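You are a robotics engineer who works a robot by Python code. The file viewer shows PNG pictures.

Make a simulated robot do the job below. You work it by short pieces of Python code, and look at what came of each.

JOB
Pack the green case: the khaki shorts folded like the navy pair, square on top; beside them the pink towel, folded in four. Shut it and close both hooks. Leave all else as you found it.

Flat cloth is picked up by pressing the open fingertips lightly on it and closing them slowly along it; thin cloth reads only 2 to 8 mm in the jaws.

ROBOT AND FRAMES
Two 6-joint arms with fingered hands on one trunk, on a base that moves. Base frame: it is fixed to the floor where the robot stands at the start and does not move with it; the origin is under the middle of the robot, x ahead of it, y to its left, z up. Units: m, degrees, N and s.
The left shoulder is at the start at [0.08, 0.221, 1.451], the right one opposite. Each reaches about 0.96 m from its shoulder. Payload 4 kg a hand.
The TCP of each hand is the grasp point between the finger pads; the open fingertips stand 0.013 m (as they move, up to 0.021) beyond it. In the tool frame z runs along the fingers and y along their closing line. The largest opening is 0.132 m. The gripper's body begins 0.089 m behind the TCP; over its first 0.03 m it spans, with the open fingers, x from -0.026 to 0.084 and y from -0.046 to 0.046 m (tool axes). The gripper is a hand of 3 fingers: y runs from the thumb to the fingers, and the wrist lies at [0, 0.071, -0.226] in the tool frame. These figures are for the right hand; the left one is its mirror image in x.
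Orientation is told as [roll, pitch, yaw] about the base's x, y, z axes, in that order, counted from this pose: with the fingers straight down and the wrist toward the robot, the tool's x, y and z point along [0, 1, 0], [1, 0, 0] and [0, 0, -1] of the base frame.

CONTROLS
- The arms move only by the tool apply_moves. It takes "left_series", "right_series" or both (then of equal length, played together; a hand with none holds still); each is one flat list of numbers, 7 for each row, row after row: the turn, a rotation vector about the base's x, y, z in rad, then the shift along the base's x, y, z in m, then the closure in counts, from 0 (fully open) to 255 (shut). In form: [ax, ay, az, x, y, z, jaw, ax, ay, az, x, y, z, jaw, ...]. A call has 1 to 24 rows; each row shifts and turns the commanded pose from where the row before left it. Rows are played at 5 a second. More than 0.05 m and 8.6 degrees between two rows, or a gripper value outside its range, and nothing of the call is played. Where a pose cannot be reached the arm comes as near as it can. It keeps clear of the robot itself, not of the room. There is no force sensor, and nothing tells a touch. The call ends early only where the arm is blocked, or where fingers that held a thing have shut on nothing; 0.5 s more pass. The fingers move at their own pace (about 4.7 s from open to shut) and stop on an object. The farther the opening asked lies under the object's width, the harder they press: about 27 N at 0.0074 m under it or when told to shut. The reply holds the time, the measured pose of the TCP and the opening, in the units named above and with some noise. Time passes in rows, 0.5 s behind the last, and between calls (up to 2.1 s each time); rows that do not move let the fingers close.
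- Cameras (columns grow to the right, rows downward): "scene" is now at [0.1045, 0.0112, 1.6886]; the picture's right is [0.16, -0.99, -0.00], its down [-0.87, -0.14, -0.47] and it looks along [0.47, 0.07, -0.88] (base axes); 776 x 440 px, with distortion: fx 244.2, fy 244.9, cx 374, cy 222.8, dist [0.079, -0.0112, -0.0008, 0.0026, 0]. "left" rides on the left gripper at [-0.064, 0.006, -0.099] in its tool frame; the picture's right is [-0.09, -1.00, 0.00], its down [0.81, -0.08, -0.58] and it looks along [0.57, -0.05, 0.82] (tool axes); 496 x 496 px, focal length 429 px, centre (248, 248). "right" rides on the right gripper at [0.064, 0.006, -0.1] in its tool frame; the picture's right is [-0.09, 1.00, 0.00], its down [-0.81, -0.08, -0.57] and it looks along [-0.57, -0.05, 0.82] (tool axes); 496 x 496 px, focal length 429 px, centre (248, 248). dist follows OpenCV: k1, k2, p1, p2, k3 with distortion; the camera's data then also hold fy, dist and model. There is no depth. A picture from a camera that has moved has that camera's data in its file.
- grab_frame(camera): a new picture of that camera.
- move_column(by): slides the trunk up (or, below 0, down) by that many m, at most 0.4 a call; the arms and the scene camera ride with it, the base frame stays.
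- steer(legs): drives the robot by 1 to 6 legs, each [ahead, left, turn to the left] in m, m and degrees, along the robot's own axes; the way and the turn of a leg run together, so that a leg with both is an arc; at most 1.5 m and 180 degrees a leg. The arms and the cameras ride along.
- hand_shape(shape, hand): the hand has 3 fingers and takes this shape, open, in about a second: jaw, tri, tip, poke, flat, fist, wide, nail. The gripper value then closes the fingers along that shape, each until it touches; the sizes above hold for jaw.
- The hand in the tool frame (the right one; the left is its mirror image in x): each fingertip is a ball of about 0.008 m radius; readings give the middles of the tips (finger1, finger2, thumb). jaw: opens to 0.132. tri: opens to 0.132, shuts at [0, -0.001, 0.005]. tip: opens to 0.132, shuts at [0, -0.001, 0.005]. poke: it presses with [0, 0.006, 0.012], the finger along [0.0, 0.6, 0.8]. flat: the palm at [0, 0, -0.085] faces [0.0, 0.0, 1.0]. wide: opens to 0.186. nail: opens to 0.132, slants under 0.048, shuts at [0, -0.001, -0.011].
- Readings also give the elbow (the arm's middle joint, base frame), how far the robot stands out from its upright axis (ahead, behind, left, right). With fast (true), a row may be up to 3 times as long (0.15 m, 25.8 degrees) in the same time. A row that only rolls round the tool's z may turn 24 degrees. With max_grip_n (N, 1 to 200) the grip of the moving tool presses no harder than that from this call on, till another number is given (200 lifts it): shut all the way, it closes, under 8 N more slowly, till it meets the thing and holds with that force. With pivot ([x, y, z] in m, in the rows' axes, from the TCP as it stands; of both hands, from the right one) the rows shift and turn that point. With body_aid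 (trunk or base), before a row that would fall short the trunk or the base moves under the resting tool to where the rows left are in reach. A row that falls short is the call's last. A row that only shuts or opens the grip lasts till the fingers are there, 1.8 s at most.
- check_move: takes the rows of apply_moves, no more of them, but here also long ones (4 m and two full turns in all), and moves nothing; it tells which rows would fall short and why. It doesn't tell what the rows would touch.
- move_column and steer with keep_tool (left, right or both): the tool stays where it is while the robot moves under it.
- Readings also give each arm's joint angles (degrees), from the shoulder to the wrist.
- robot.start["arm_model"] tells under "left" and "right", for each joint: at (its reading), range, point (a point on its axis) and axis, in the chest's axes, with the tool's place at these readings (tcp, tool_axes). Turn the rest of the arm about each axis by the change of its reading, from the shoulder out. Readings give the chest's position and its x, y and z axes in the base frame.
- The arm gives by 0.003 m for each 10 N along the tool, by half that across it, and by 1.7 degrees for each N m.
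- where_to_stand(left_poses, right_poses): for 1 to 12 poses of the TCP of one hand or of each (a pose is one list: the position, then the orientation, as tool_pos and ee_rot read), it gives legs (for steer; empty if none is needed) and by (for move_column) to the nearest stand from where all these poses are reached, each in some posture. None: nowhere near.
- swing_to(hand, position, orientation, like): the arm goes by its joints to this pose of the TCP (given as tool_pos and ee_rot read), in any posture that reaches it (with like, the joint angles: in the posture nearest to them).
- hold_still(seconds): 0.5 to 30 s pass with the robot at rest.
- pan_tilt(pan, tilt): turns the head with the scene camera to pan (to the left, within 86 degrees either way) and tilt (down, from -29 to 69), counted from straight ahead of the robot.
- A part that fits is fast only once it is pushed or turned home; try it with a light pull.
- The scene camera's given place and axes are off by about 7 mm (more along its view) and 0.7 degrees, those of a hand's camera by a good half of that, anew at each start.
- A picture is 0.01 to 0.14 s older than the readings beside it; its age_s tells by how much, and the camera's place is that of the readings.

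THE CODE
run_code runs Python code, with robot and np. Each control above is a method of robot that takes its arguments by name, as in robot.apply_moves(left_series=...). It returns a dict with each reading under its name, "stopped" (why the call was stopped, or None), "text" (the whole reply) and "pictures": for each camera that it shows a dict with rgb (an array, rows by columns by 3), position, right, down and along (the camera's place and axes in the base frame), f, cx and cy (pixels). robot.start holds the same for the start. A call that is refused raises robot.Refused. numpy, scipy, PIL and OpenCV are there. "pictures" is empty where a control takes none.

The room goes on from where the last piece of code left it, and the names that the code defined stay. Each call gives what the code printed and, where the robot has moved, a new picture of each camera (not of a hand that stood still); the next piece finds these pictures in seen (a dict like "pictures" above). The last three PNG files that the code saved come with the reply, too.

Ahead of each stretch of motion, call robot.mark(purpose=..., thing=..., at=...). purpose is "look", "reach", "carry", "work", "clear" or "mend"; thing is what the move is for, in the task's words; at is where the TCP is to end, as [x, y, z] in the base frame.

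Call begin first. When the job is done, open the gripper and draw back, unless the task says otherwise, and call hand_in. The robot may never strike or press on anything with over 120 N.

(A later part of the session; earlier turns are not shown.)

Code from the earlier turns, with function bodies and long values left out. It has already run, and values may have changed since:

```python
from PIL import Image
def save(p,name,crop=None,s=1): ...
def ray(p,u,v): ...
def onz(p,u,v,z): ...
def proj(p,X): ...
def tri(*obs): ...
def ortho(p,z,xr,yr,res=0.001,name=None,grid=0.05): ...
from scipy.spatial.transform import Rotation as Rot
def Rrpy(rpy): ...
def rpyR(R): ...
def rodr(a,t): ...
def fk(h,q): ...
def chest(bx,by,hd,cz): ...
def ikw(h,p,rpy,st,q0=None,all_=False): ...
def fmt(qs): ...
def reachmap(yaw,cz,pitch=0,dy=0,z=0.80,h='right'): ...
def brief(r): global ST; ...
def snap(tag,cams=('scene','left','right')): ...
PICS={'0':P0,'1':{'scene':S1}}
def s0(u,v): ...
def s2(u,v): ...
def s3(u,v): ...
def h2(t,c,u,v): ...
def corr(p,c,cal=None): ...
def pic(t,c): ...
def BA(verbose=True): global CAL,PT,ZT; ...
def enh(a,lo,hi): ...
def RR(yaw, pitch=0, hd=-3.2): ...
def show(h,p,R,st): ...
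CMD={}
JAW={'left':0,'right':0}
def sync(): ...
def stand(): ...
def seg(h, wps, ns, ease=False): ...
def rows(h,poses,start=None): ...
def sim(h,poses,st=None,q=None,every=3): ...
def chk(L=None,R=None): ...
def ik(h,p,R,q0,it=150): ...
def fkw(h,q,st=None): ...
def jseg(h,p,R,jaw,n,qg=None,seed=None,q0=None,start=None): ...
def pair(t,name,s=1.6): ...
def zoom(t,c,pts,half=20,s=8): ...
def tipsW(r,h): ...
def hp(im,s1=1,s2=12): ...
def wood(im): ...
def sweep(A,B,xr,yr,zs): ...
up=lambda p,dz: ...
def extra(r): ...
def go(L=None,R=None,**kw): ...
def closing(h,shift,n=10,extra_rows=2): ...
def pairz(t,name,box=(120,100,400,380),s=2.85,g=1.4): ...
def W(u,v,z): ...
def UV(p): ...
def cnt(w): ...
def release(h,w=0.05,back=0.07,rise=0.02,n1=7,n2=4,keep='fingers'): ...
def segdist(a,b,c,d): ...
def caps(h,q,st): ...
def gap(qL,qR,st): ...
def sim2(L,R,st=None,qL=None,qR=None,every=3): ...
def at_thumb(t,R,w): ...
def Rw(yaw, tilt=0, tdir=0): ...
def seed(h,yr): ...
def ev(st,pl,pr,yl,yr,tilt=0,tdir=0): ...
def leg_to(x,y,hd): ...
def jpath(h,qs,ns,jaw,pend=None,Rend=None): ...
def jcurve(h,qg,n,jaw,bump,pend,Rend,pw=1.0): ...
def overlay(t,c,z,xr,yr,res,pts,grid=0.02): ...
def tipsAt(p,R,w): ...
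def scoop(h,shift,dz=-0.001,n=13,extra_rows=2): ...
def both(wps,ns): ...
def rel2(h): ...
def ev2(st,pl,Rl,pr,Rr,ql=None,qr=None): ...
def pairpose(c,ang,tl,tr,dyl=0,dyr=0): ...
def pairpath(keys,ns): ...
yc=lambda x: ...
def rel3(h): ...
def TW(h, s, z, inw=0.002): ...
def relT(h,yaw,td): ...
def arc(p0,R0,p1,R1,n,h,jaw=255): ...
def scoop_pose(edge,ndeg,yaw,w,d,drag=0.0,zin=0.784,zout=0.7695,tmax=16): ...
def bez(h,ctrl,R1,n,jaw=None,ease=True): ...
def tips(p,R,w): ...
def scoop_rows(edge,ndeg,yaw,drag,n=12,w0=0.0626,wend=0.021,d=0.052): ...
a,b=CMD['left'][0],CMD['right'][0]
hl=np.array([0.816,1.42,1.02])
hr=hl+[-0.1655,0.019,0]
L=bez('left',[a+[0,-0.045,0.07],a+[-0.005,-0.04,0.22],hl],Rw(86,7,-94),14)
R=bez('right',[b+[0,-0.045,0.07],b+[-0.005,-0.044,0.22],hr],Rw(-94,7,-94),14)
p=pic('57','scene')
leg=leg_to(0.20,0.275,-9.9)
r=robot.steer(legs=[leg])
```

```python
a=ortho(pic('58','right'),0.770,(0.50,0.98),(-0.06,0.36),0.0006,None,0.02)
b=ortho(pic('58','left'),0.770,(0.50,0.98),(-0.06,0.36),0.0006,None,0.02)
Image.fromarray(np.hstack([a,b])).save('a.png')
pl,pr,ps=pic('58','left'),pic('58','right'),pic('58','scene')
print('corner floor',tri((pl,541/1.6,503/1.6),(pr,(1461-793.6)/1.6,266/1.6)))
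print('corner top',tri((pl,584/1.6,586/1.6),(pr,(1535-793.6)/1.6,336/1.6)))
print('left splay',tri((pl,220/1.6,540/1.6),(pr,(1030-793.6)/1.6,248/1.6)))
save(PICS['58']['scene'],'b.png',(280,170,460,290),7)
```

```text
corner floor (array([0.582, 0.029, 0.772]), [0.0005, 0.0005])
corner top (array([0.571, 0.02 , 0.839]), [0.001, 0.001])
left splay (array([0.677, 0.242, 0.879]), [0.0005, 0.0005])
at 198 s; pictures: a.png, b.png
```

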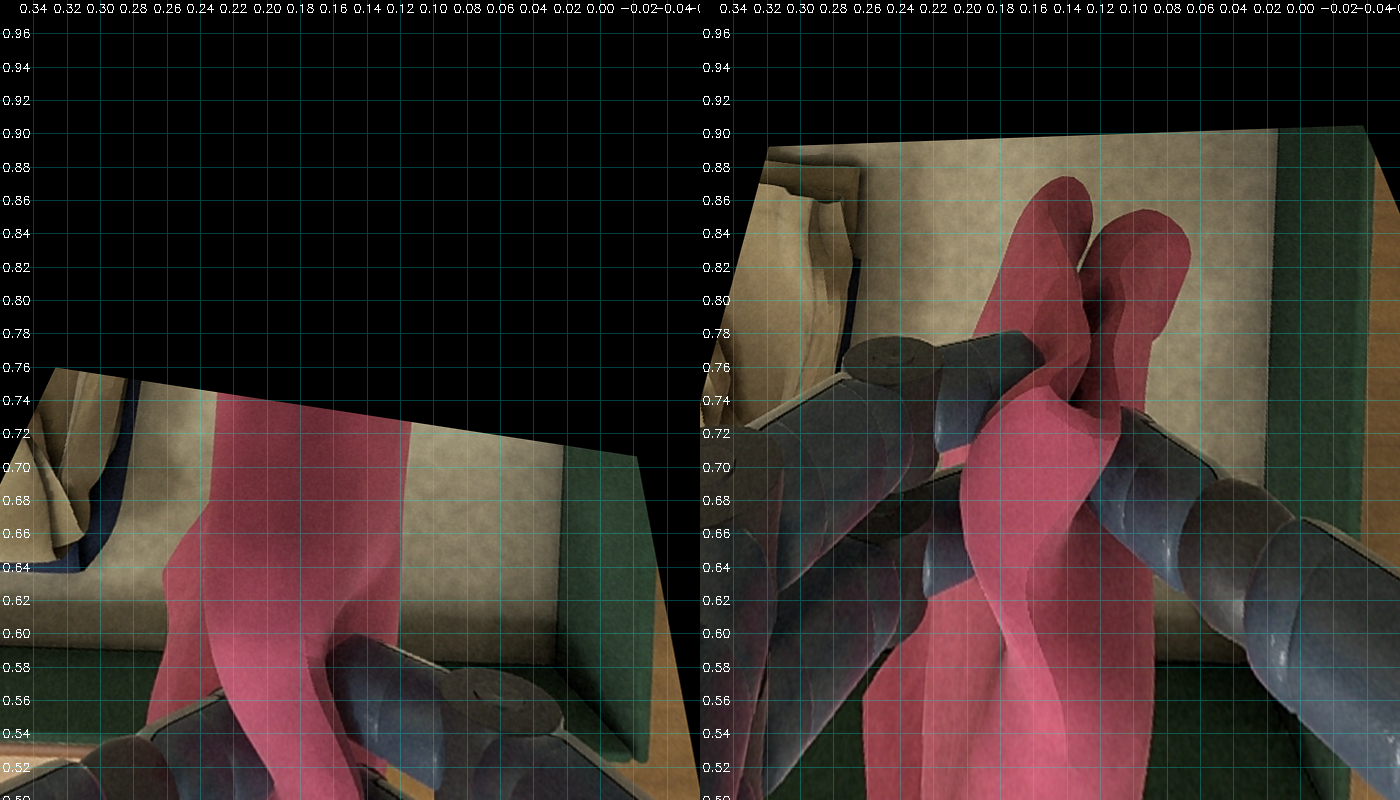

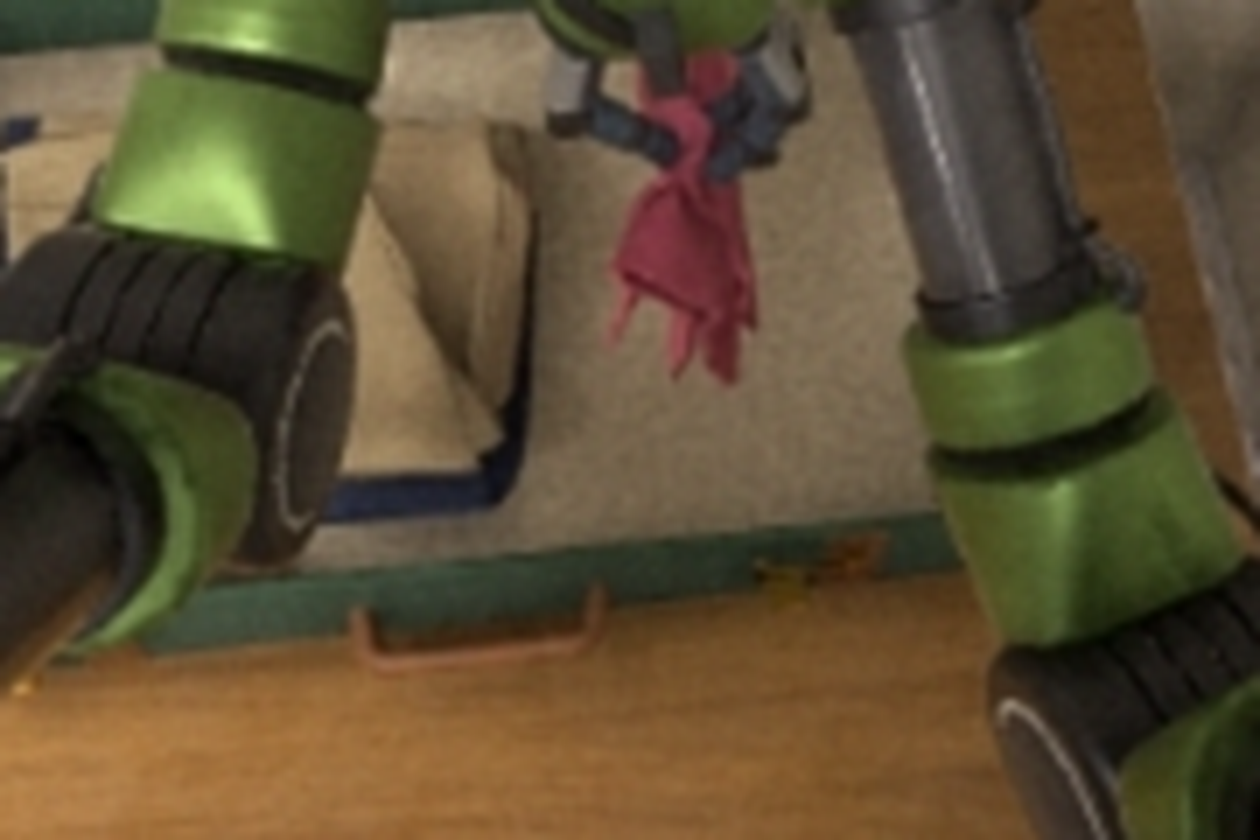

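```python
off=np.array([0.1655,-0.015,0])
def two(ctrl,yawL,yawR,tilt,n,jaw=None):
    return bez('left',[np.array(c)+off for c in ctrl],Rw(yawL,tilt,-93),n,jaw),bez('right',ctrl,Rw(yawR,tilt,-93),n,jaw)
L,R=two([[0.69,0.15,0.975],[0.685,0.08,0.95],[0.685,0.042,0.937]],87,-83,6,10)
qa,qb=sim2(L,R,every=1)
sv=(dict(CMD),dict(JAW));CMD['left']=L[-1][:2];CMD['right']=R[-1][:2]
L2,R2=two([[0.685,0.045,0.905],[0.685,0.15,0.90],[0.687,0.222,0.80]],87,-88,18,14)
CMD.update(sv[0])
for a in R2: print(a[0].round(3), round(np.hypot(a[0][1]-0.05,a[0][2]-0.772),3))
sim2(L2,R2,qL=qa,qR=qb,every=2)
```

```text
0 L [-12  35  79  44 -94 119]  R [ -23   18  110   35 -113  125]  0.038 ('flange', 'cam')
1 L [-13  35  77  44 -92 119]  R [ -21   17  110   35 -113  122]  0.039 ('flange', 'cam')
2 L [-15  35  75  43 -90 118]  R [ -19   15  110   36 -113  119]  0.039 ('flange', 'cam')
3 L [-17  36  72  42 -87 118]  R [ -16   14  110   37 -114  115]  0.039 ('flange', 'cam')
4 L [-19  37  68  42 -83 118]  R [ -14   12  109   38 -115  111]  0.039 ('flange', 'cam')
5 L [-21  38  64  41 -80 117]  R [ -11   12  109   38 -115  108] FAIL 0.005 0.037 ('flange', 'cam')
6 L [-22  40  60  41 -78 117]  R [  -8   11  108   38 -115  104] FAIL 0.013 0.035 ('flange', 'cam')
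7 L [-24  41  57  41 -75 117]  R [  -6   11  107   39 -115  101] FAIL 0.019 0.033 ('flange', 'cam')
8 L [-25  42  53  41 -73 116]  R [  -5   11  106   39 -115   99] FAIL 0.024 0.031 ('flange', 'cam')
9 L [-25  43  51  41 -72 116]  R [  -4   11  106   39 -115   97] FAIL 0.028 0.029 ('flange', 'cam')
worst gap (np.float64(0.029), 'flange', 'cam', 9)
[0.685 0.043 0.933] 0.161
[0.685 0.046 0.928] 0.156
[0.685 0.051 0.923] 0.151
[0.685 0.06  0.917] 0.145
[0.685 0.072 0.911] 0.14
[0.685 0.088 0.903] 0.136
[0.685 0.106 0.894] 0.134
[0.685 0.126 0.883] 0.135
[0.686 0.147 0.871] 0.139
[0.686 0.167 0.857] 0.144
[0.686 0.185 0.842] 0.152
[0.686 0.2   0.826] 0.16
[0.687 0.213 0.812] 0.168
[0.687 0.222 0.8  ] 0.174
0 L [-25  43  51  41 -72 115]  R [  -4   11  106   38 -115   97] FAIL 0.024 0.031 ('flange', 'cam')
1 L [-24  43  51  42 -71 114]  R [  -5   10  105   37 -115   97] FAIL 0.018 0.033 ('flange', 'cam')
2 L [-24  42  52  43 -71 113]  R [  -6   10  105   36 -115   97] FAIL 0.010 0.036 ('flange', 'cam')
4 L [-22  39  55  46 -72 111]  R [ -10    9  104   33 -113   99]  0.04 ('flange', 'cam')
6 L [-18  35  58  49 -73 107]  R [ -15    9  101   30 -108  103]  0.04 ('flange', 'cam')
8 L [-14  31  59  53 -75 102]  R [ -22   10   97   26 -102  107]  0.039 ('flange', 'cam')
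10 L [ -9  29  57  56 -75  95]  R [-27  11  90  24 -95 110]  0.039 ('flange', 'cam')
12 L [ -6  29  52  59 -75  88]  R [-31  13  83  22 -89 112]  0.039 ('flange', 'cam')
13 L [ -5  29  49  60 -75  85]  R [-33  14  80  21 -86 113]  0.039 ('flange', 'cam')
worst gap (np.float64(0.031), 'flange', 'cam', 0)
at 198 s; pictures: none, as the robot has not moved
```

```python
ql0=np.array(ST['left_joint angles']);qr0=np.array(ST['right_joint angles']);s0=stand()
for dz in (0,0.03,0.05):
  st=s0[:3]+(s0[3]+dz,)
  for yw in (-93,-88,-83):
    for t in (0,6,12):
        p=np.array([0.69,0.042,0.937])
        print(dz,yw,t,ev2(st,p+off,Rw(87,t,-93),p,Rw(yw,t,-93),ql0,qr0))
  p=np.array([0.69,0.222,0.80])
  for t in (18,5): print('  end',ev2(st,p+off,Rw(87,t,-93),p,Rw(-90,t,-93),ql0,qr0))
```

```text
0 -93 0 [-27  48  45  35 -72 117] [   0   10  106   44 -113  104] gap 0.039 flange-cam
0 -93 6 [-25  44  49  41 -72 115] [  -3   10  107   37 -113  104] gap 0.039 flange-cam
0 -93 12 [-23  42  52  47 -71 112] [  -7   10  108   31 -114  105] gap 0.039 flange-cam
0 -88 0 [-27  48  45  35 -72 117] [   0   11  105   45 -115  100] FAIL0.005 gap 0.037 flange-cam
0 -88 6 [-25  44  49  41 -72 115] [  -4   11  106   38 -115  101] FAIL0.008 gap 0.036 flange-cam
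0 -88 12 [-23  42  52  47 -71 112] [  -7   11  106   32 -115  101] FAIL0.010 gap 0.035 flange-cam
0 -83 0 [-27  48  45  35 -72 117] [   0   12  104   45 -115   96] FAIL0.024 gap 0.031 flange-cam
0 -83 6 [-25  44  49  41 -72 115] [  -4   12  105   39 -115   97] FAIL0.027 gap 0.030 flange-cam
0 -83 12 [-23  42  52  47 -71 112] [  -7   12  105   32 -115   97] FAIL0.029 gap 0.029 flange-cam
  end [ -5  30  48  60 -75  85] [-33  14  80  20 -85 114] gap 0.039 flange-cam
  end [-10  31  51  45 -73  95] [-27  10  83  33 -83 107] gap 0.039 flange-cam
0.03 -93 0 [-27  49  38  36 -67 114] [   0    8  103   43 -109  100] gap 0.039 flange-cam
0.03 -93 6 [-25  45  43  42 -67 111] [  -3    8  104   36 -109  101] gap 0.039 flange-cam
0.03 -93 12 [-23  43  46  49 -67 107] [  -7    9  104   30 -110  102] gap 0.039 flange-cam
0.03 -88 0 [-27  49  38  36 -67 114] [   0    9  102   43 -112   96] gap 0.040 flange-cam
0.03 -88 6 [-25  45  43  42 -67 111] [  -4    9  103   37 -112   97] gap 0.039 flange-cam
0.03 -88 12 [-23  43  46  49 -67 107] [  -7   10  103   30 -112   98] gap 0.039 flange-cam
0.03 -83 0 [-27  49  38  36 -67 114] [  -1   10  100   43 -115   93] FAIL0.002 gap 0.040 flange-cam
0.03 -83 6 [-25  45  43  42 -67 111] [  -4   10  101   37 -115   94] FAIL0.002 gap 0.039 flange-cam
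0.03 -83 12 [-23  43  46  49 -67 107] [  -7   10  102   31 -115   95] FAIL0.002 gap 0.039 flange-cam
  end [ -5  34  36  62 -71  77] [-33  14  74  21 -80 112] gap 0.039 flange-cam
  end [-10  33  41  47 -68  89] [-27  11  78  34 -79 104] gap 0.039 flange-cam
0.05 -93 0 [-27  50  32  37 -63 110] [   0    8  100   42 -107   98] gap 0.039 flange-cam
0.05 -93 6 [-25  46  37  44 -64 108] [  -3    8  101   36 -107   99] gap 0.039 flange-cam
0.05 -93 12 [-23  44  41  50 -64 104] [  -7    8  102   29 -107  100] gap 0.039 flange-cam
0.05 -88 0 [-27  50  32  37 -63 110] [   0    9   99   42 -110   94] gap 0.039 flange-cam
0.05 -88 6 [-25  46  37  44 -64 108] [  -4    9  100   36 -110   95] gap 0.039 flange-cam
0.05 -88 12 [-23  44  41  50 -64 104] [  -7    9  101   30 -110   97] gap 0.039 flange-cam
0.05 -83 0 [-27  50  32  37 -63 110] [  -1   10   98   42 -113   90] gap 0.040 flange-cam
0.05 -83 6 [-25  46  37  44 -64 108] [  -4   10   99   36 -113   92] gap 0.040 flange-cam
0.05 -83 12 [-23  44  41  50 -64 104] [  -7   10   99   30 -113   93] gap 0.040 flange-cam
  end [ -5  39  22  65 -67  69] [-33  15  70  21 -77 111] gap 0.039 flange-cam
  end [-10  36  32  49 -64  84] [-27  11  74  34 -76 102] gap 0.039 flange-cam
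at 198 s; pictures: none, as the robot has not moved
```

```python
ctrl=[[0.696,0.16,0.975],[0.692,0.08,0.945],[0.690,0.042,0.940]]
L=bez('left',[np.array(c)+off for c in ctrl],Rw(87,7,-93),10)
Rr=Rot.from_rotvec(np.radians(-2)*np.array([0,1,0])).as_matrix()@Rw(-93,7,-93)
print(Rr[:,2])
R=bez('right',ctrl,Rr,10)
sim2(L,R,every=2);chk(L,R)
```

```text
[ 0.028 -0.122 -0.992]
0 L [-12  35  79  44 -94 119]  R [ -23   18  110   34 -113  125]  0.039 ('flange', 'cam')
2 L [-14  35  75  43 -90 118]  R [ -20   15  110   35 -111  121]  0.04 ('flange', 'cam')
4 L [-18  37  67  42 -83 117]  R [ -14   12  110   35 -111  115]  0.041 ('flange', 'cam')
6 L [-22  40  59  42 -77 116]  R [  -9   10  109   36 -111  108]  0.041 ('flange', 'cam')
8 L [-24  43  52  42 -73 115]  R [  -5    9  109   36 -112  105]  0.042 ('flange', 'cam')
9 L [-25  44  50  42 -72 115]  R [  -4    9  109   36 -112  104]  0.042 ('flange', 'cam')
worst gap (np.float64(0.039), 'flange', 'cam', 0)
every row is in reach
left fingertips at the last pose, as now bent (base frame): [[0.867, 0.039, 0.935], [0.844, 0.042, 0.935], [0.854, 0.02, 0.94]]
right fingertips at the last pose, as now bent (base frame): [[0.701, 0.031, 0.939], [0.677, 0.032, 0.938], [0.69, 0.053, 0.938]]
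at 200 s; pictures: scene
```

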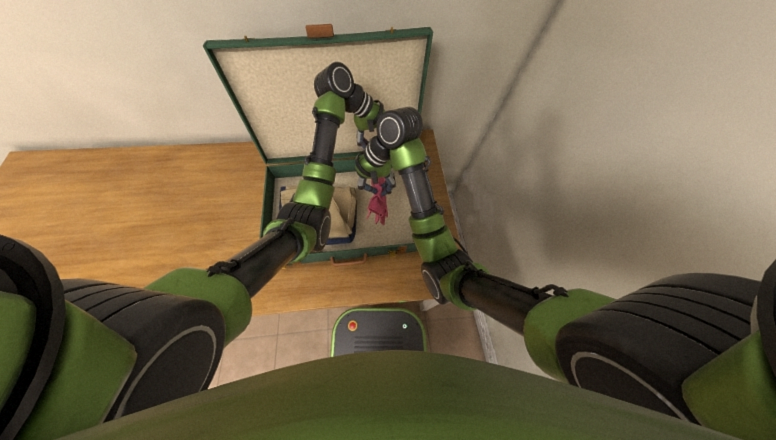

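```python
robot.mark(purpose='carry',thing='pink towel',at=[0.856,0.027,0.94])
r=go(L,R);snap('59');pair('59','b.png');save(PICS['59']['scene'],'a.png',(330,150,510,290),6)
```

```text
t 203.3 stopped None base [0.2163, 0.2648, -8.6] chest [0.2168, 0.2622, 1.4126]
  left [0.8548, 0.0287, 0.9402] [-0.1, 7.1, 87.2] w 0.0157 q [-24.2, 44.1, 0.0, 50.2, 41.9, -71.5, 114.3]
  right [0.6898, 0.0432, 0.9403] [2.1, -6.9, -93.3] w 0.0154 q [-4.2, 9.2, 0.0, 108.5, 36.1, -111.8, 103.6]
  err left [-0.7  1.7  0.2] mm [-0.1 -0.1  0.2] tips [[-0.0118, 0.0117, 0.0043], [0.0124, 0.0126, 0.0044], [-0.0001, -0.0082, 0.001]]
  err right [-0.2  1.2  0.3] mm [-0.  -0.1 -0. ] tips [[0.0114, 0.0122, 0.0032], [-0.0115, 0.0121, 0.0029], [0.0, -0.0104, 0.0011]]
at 204 s; pictures: scene, right, left, b.png, a.png
```

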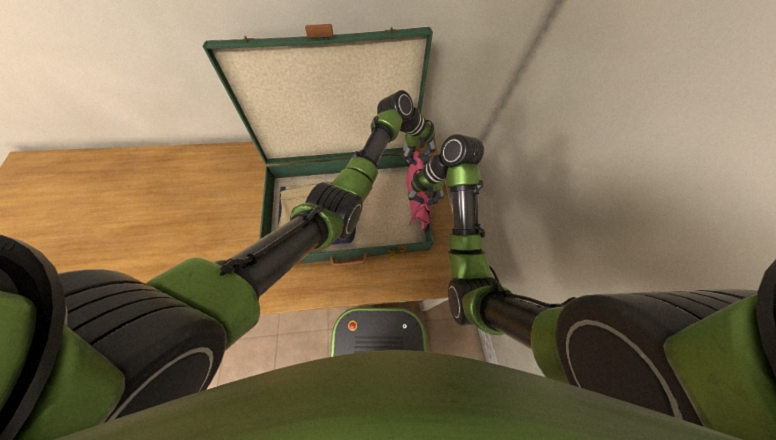

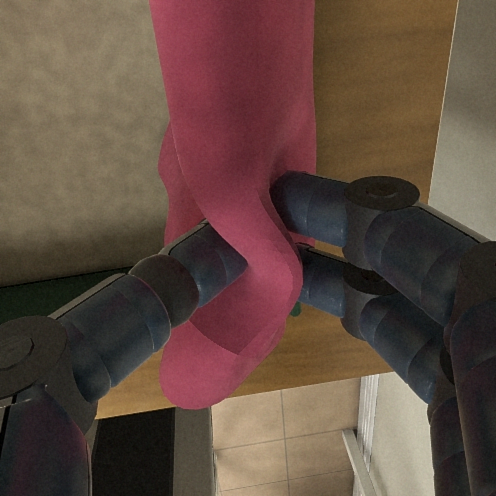

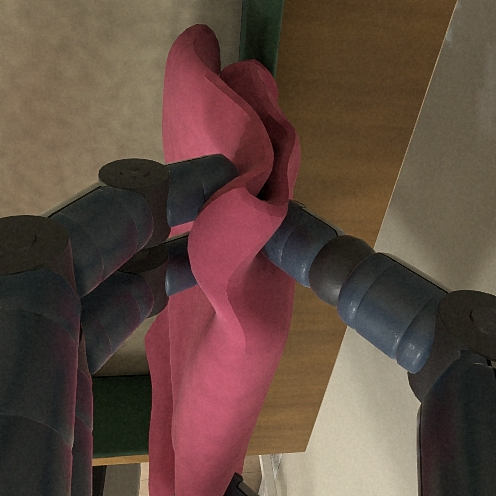

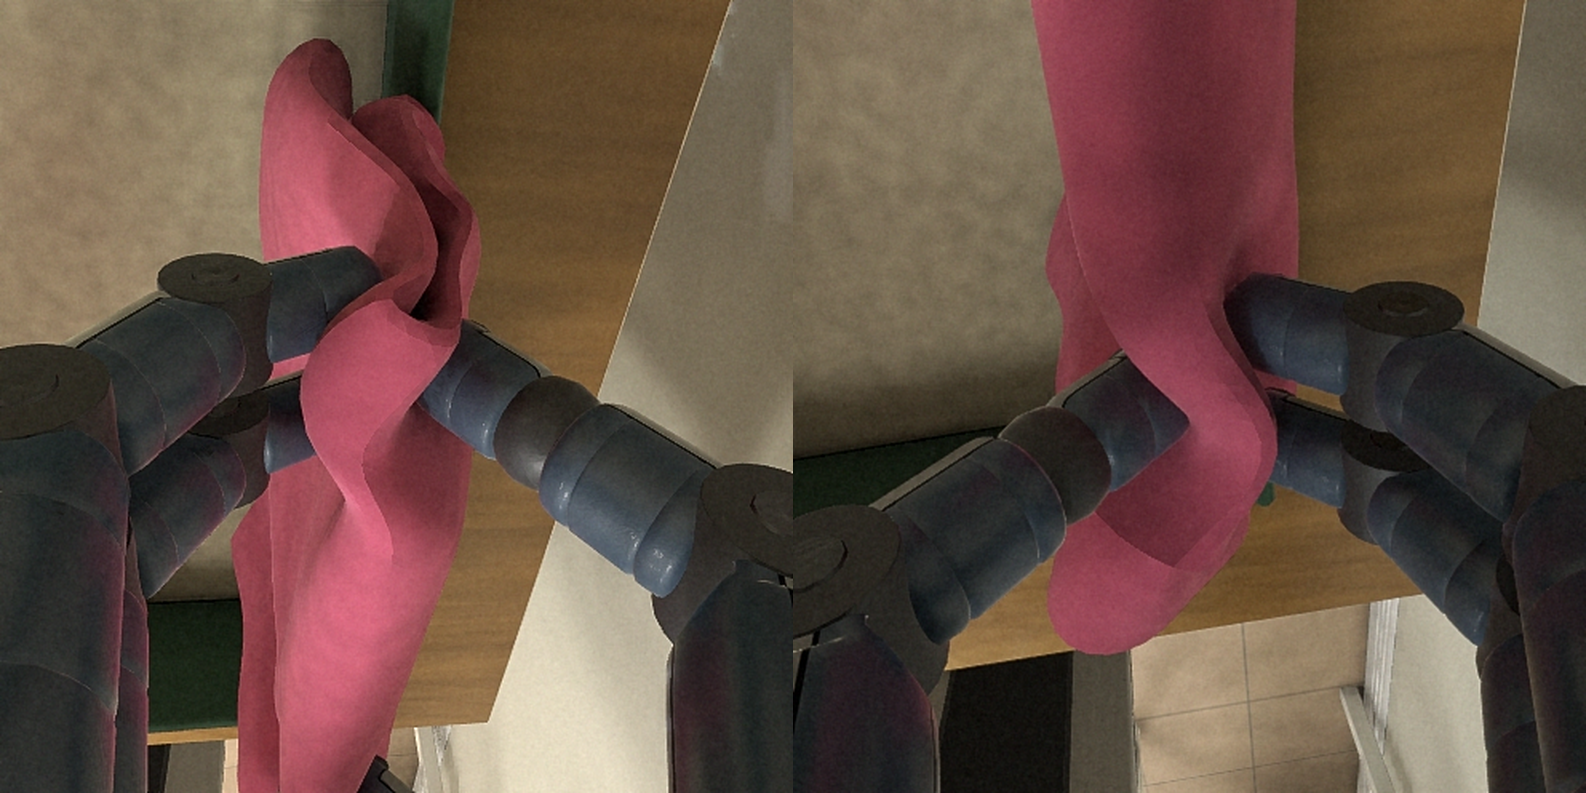

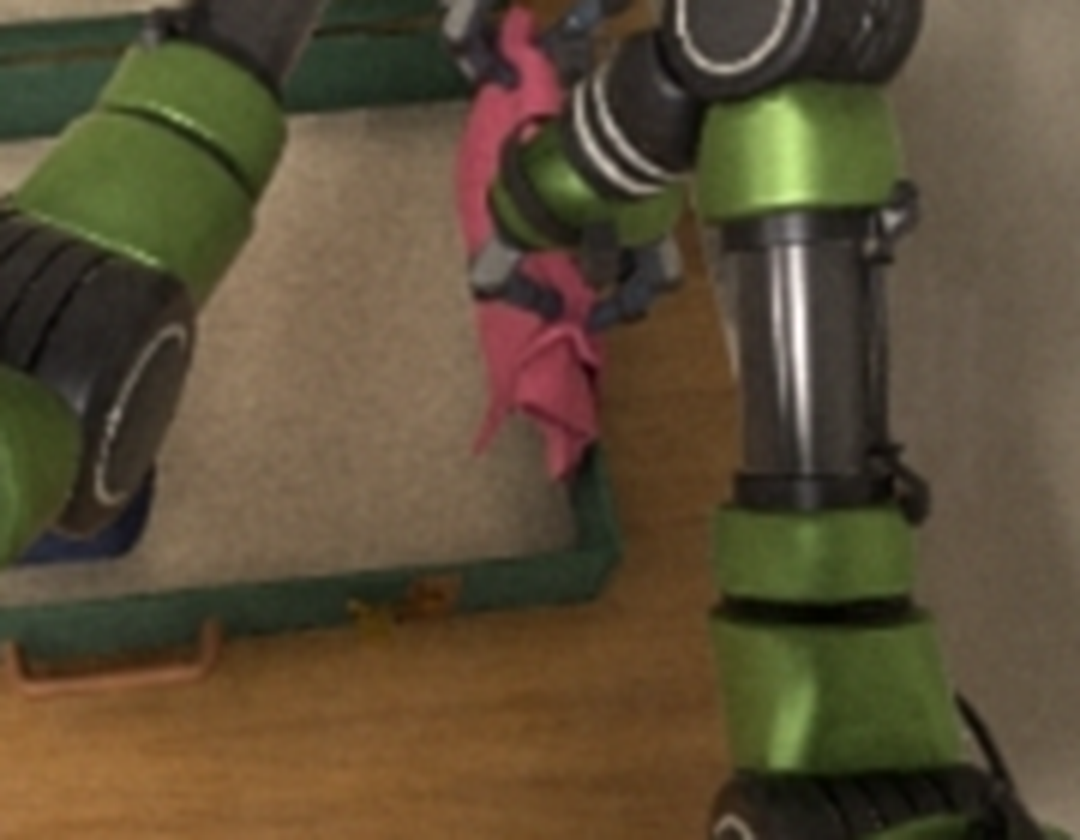

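```python
ctrl=[[0.690,0.045,0.900],[0.690,0.16,0.897],[0.690,0.226,0.803]]
L=bez('left',[np.array(c)+off for c in ctrl],Rw(87,18,-93),16)
R=bez('right',ctrl,Rw(-90,18,-93),16)
sim2(L,R,every=4)
robot.mark(purpose='carry',thing='pink towel',at=L[-1][0].round(3).tolist())
r=go(L,R);snap('60');pair('60','b.png');ortho(pic('60','scene'),0.785,(0.55,1.0),(-0.05,0.40),0.0005,'a.png',0.05)
```

```text
0 L [-24  44  50  42 -71 114]  R [  -4    9  109   36 -112  103]  0.042 ('flange', 'cam')
4 L [-22  40  52  46 -71 110]  R [  -9    8  106   32 -108  104]  0.041 ('flange', 'cam')
8 L [-15  33  58  51 -74 104]  R [ -19    9  100   27 -101  109]  0.04 ('flange', 'cam')
12 L [ -8  29  56  57 -76  93]  R [-29  12  89  22 -92 113]  0.039 ('flange', 'cam')
15 L [ -4  30  49  60 -75  85]  R [-33  14  80  20 -85 115]  0.039 ('flange', 'cam')
worst gap (np.float64(0.039), 'flange', 'cam', 11)
t 208.0 stopped None base [0.2163, 0.2648, -8.6] chest [0.2167, 0.2637, 1.4126]
  left [0.8555, 0.2125, 0.8033] [0.2, 17.9, 87.0] w 0.0154 q [-4.2, 30.6, 0.0, 46.9, 59.7, -75.2, 84.3]
  right [0.6898, 0.228, 0.8032] [-0.8, -17.8, -90.0] w 0.015 q [-33.1, 14.4, 0.0, 79.0, 20.4, -84.5, 114.5]
  err left [0.  1.5 0.3] mm [ 0.1  0.2 -0.1] tips [[-0.0121, 0.0123, 0.0028], [0.0124, 0.0126, 0.0044], [-0.0001, -0.0082, 0.001]]
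  err right [-0.2  2.   0.2] mm [ 0.2 -0.2 -0.1] tips [[0.0114, 0.0122, 0.0032], [-0.0115, 0.0121, 0.0029], [0.0001, -0.0086, 0.0016]]
at 208 s; pictures: scene, right, left, b.png, a.png
```

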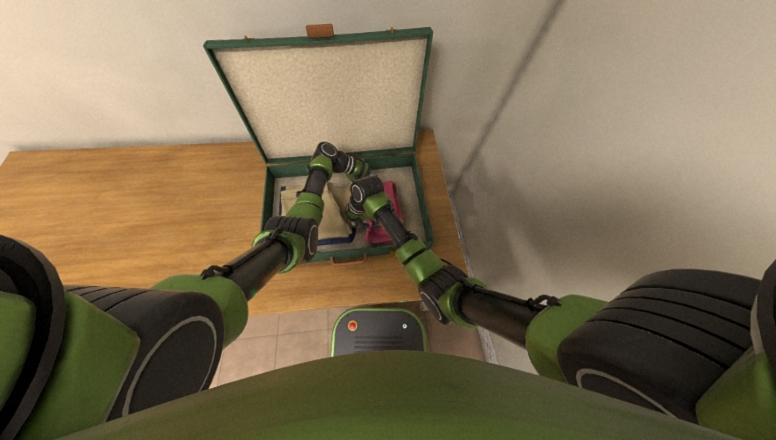

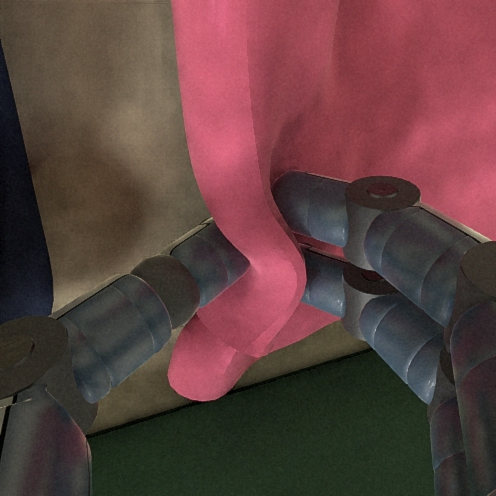

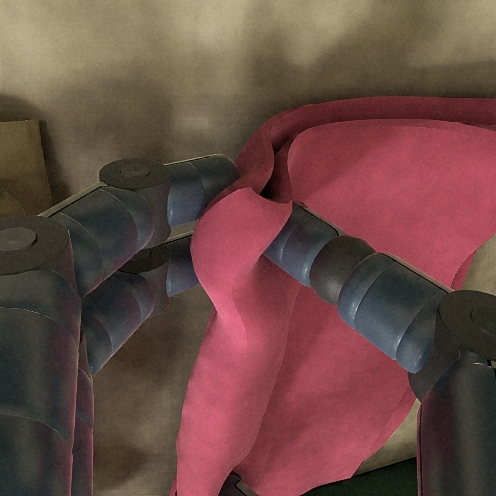

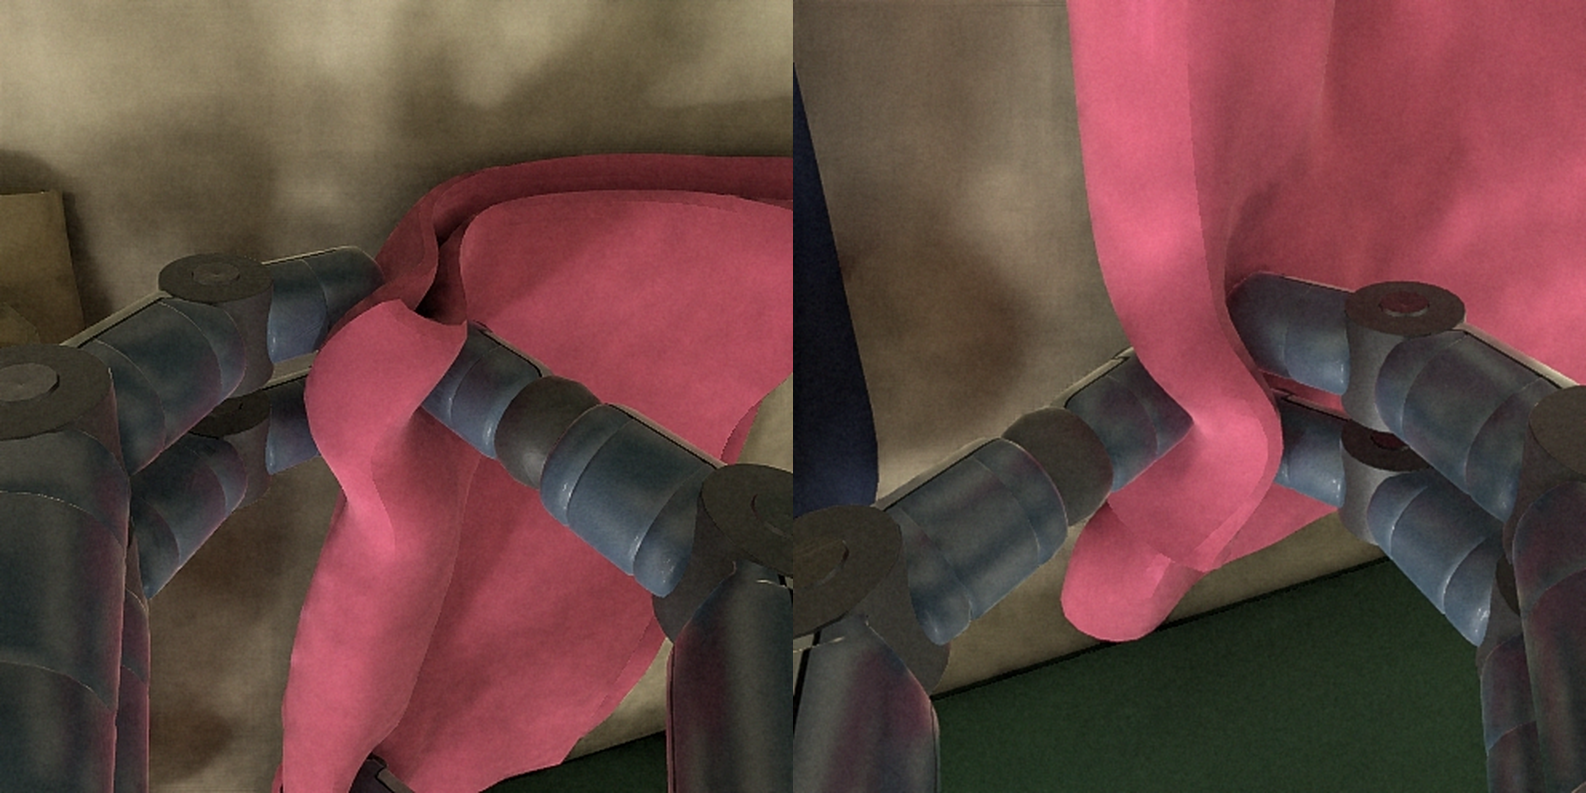

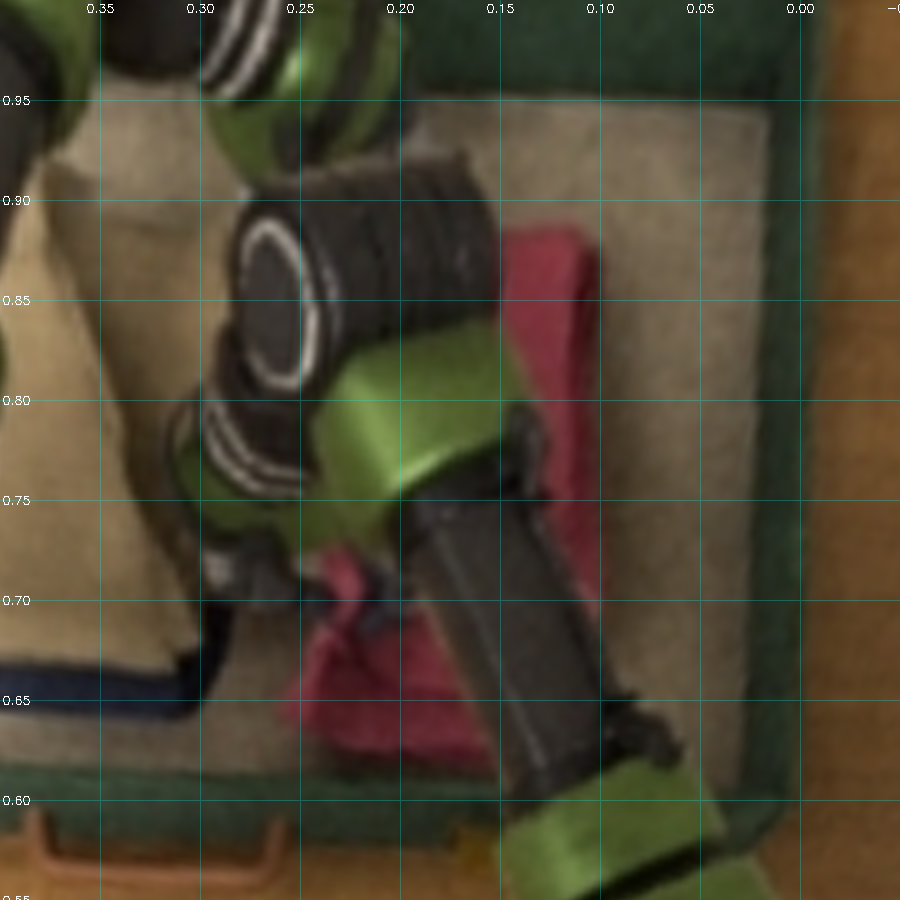

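```python
j=cnt(0.058)
a,b=CMD['left'][0],CMD['right'][0]
L=seg('left',[(a+[0,0.007,0.004],Rw(87,4,-93),(j,)),(a+[0,0.018,0.022],Rw(87,2,-93),(j,)),(a+[-0.005,0.022,0.10],Rw(87,0,-93),(j,))],[8,2,3])
R=seg('right',[(b+[0,0.007,0.004],Rw(-92,4,-93),(j,)),(b+[0,0.018,0.022],Rw(-93,2,-93),(j,)),(b+[-0.005,0.022,0.10],Rw(-93,0,-93),(j,))],[8,2,3])
sim2(L,R,every=4)
robot.mark(purpose='clear',thing='pink towel',at=L[-1][0].round(3).tolist())
r=go(L,R);snap('61');pair('61','b.png');ortho(pic('61','scene'),0.785,(0.55,1.0),(-0.05,0.40),0.0005,'a.png',0.05)
```

```text
0 L [ -5  29  50  58 -75  87]  R [-32  13  81  22 -85 114]  0.039 ('flange', 'cam')
4 L [ -7  29  53  50 -75  92]  R [-30  11  83  29 -83 112]  0.039 ('flange', 'cam')
8 L [ -9  29  57  43 -77  98]  R [-28  10  86  34 -82 111]  0.039 ('flange', 'cam')
12 L [ -9  27  75  38 -90 109]  R [-28  10  99  37 -92 119]  0.039 ('flange', 'cam')
worst gap (np.float64(0.039), 'flange', 'cam', 0)
t 211.2 stopped None base [0.2163, 0.2648, -8.6] chest [0.2166, 0.2636, 1.4126]
  left [0.85, 0.235, 0.9027] [-0.1, 0.3, 87.1] w 0.0588 q [-8.7, 27.7, 0.0, 73.9, 38.8, -89.6, 108.2]
  right [0.6849, 0.25, 0.9029] [0.1, -0.1, -93.1] w 0.0588 q [-27.9, 11.0, 0.0, 98.5, 36.3, -91.3, 119.1]
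  err left [-0.5  2.  -0.3] mm [-0.3 -0.1  0.1] tips [[-0.0121, 0.0372, 0.0043], [0.0123, 0.0367, 0.0049], [0.0006, -0.0371, 0.004]]
  err right [-0.1  2.  -0.1] mm [-0.1 -0.1 -0.1] tips [[0.0113, 0.0367, 0.0045], [-0.0119, 0.0371, 0.005], [0.0, -0.0382, 0.0037]]
at 211 s; pictures: scene, right, left, b.png, a.png
```

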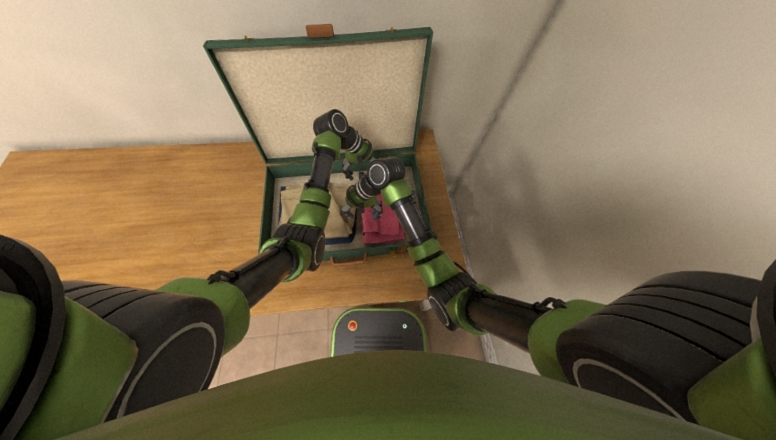

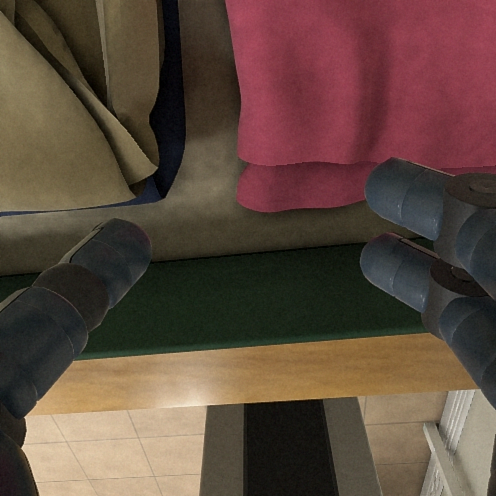

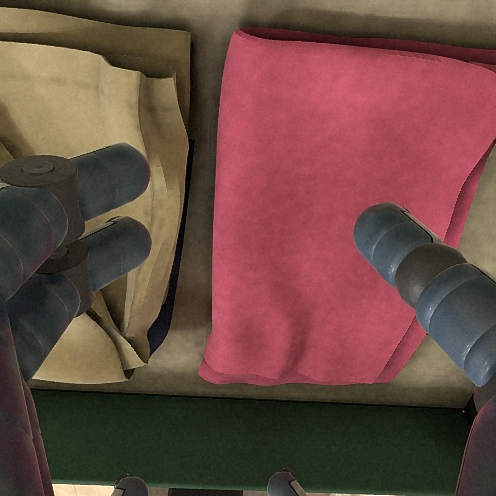

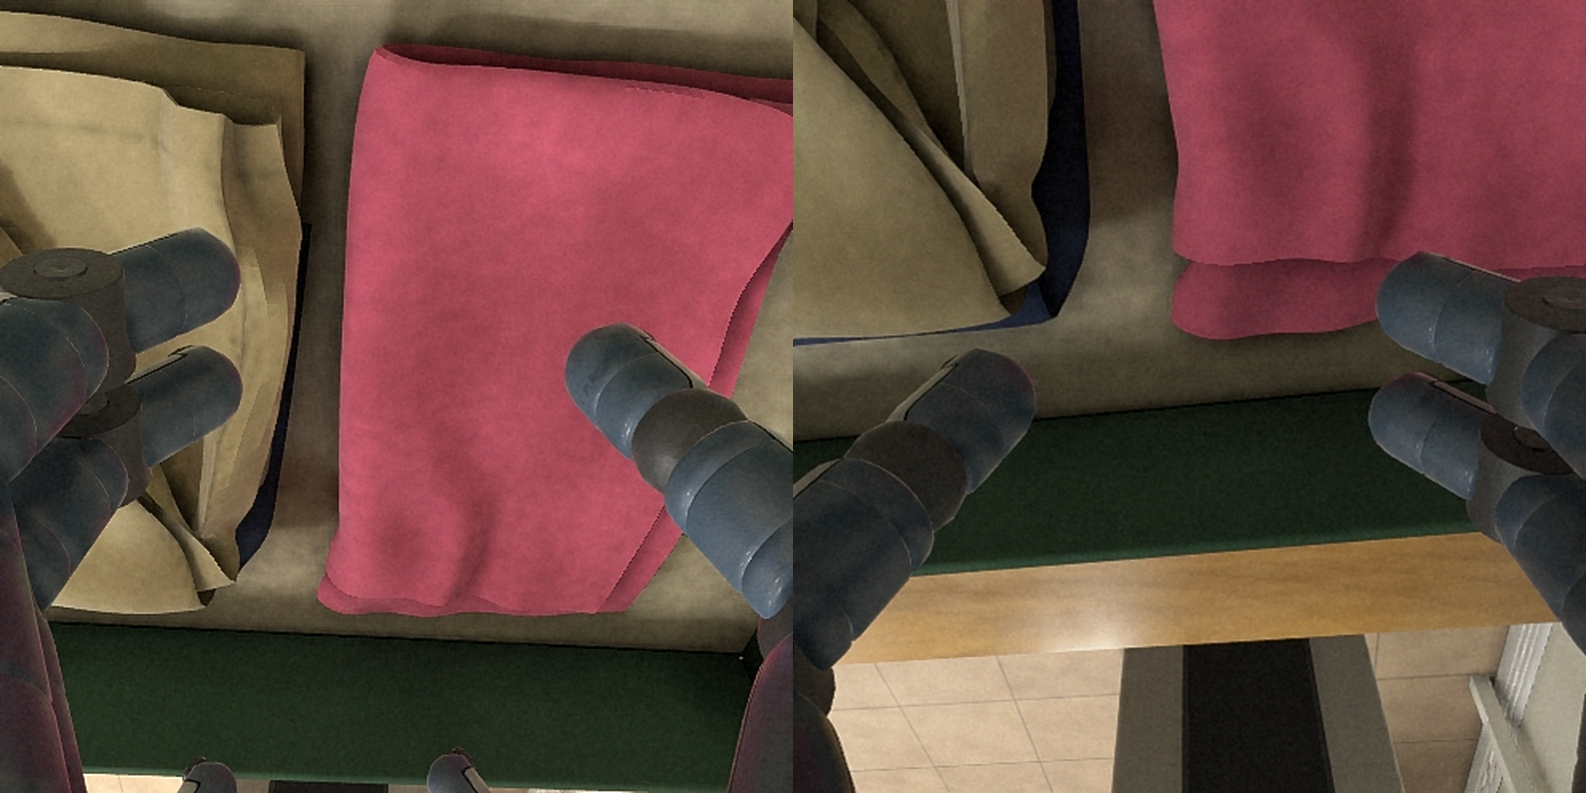

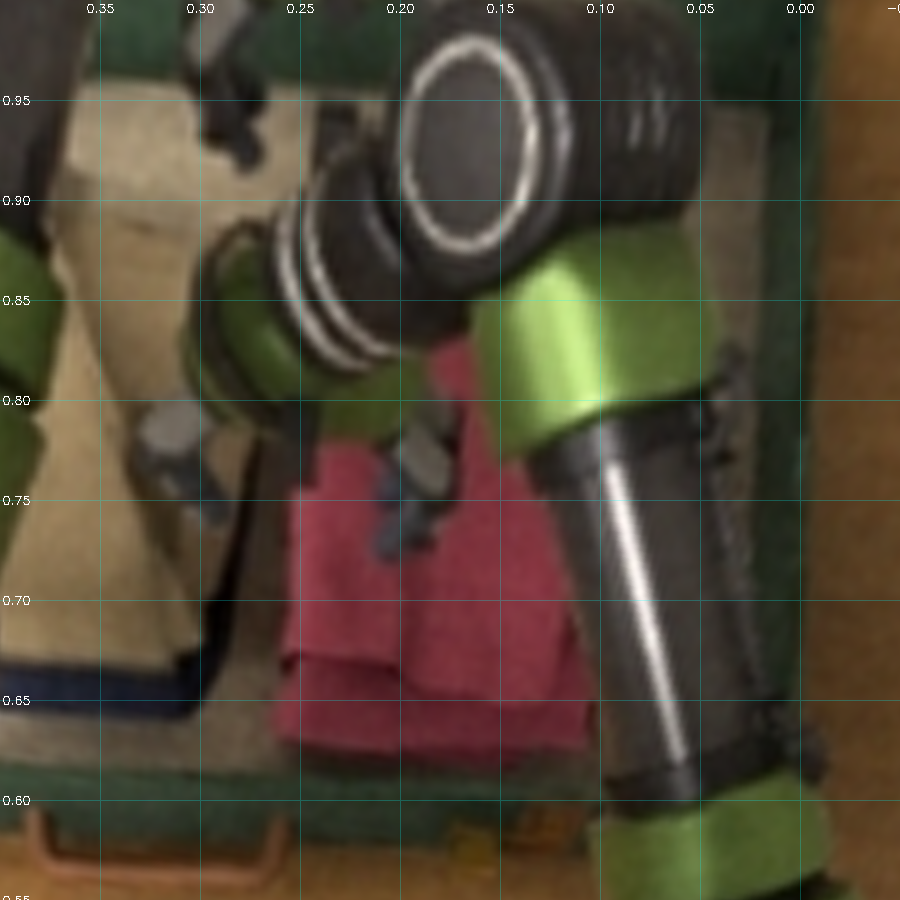

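```python
a=ortho(pic('61','left'),0.79,(0.58,0.93),(0.05,0.38),0.0005,None,0.02)
b=ortho(pic('61','right'),0.79,(0.58,0.93),(0.05,0.38),0.0005,None,0.02)
Image.fromarray(np.hstack([a,b])).save('a.png')
save(PICS['61']['scene'],'b.png',(190,10,450,80),6)
ims=[]
for t,box in (('45',None),('46',None),('47',None),('48',None),('54',None)):
    print(t,PICS[t]['scene']['position'])
save(PICS['54']['scene'],'c.png',(590,150,776,220),8)
```

```text
45 [0.178 1.384 1.511]
46 [0.175 1.384 1.511]
47 [0.175 1.384 1.511]
48 [0.26  1.501 1.646]
54 [0.262 1.5   1.646]
at 211 s; pictures: a.png, b.png, c.png
```

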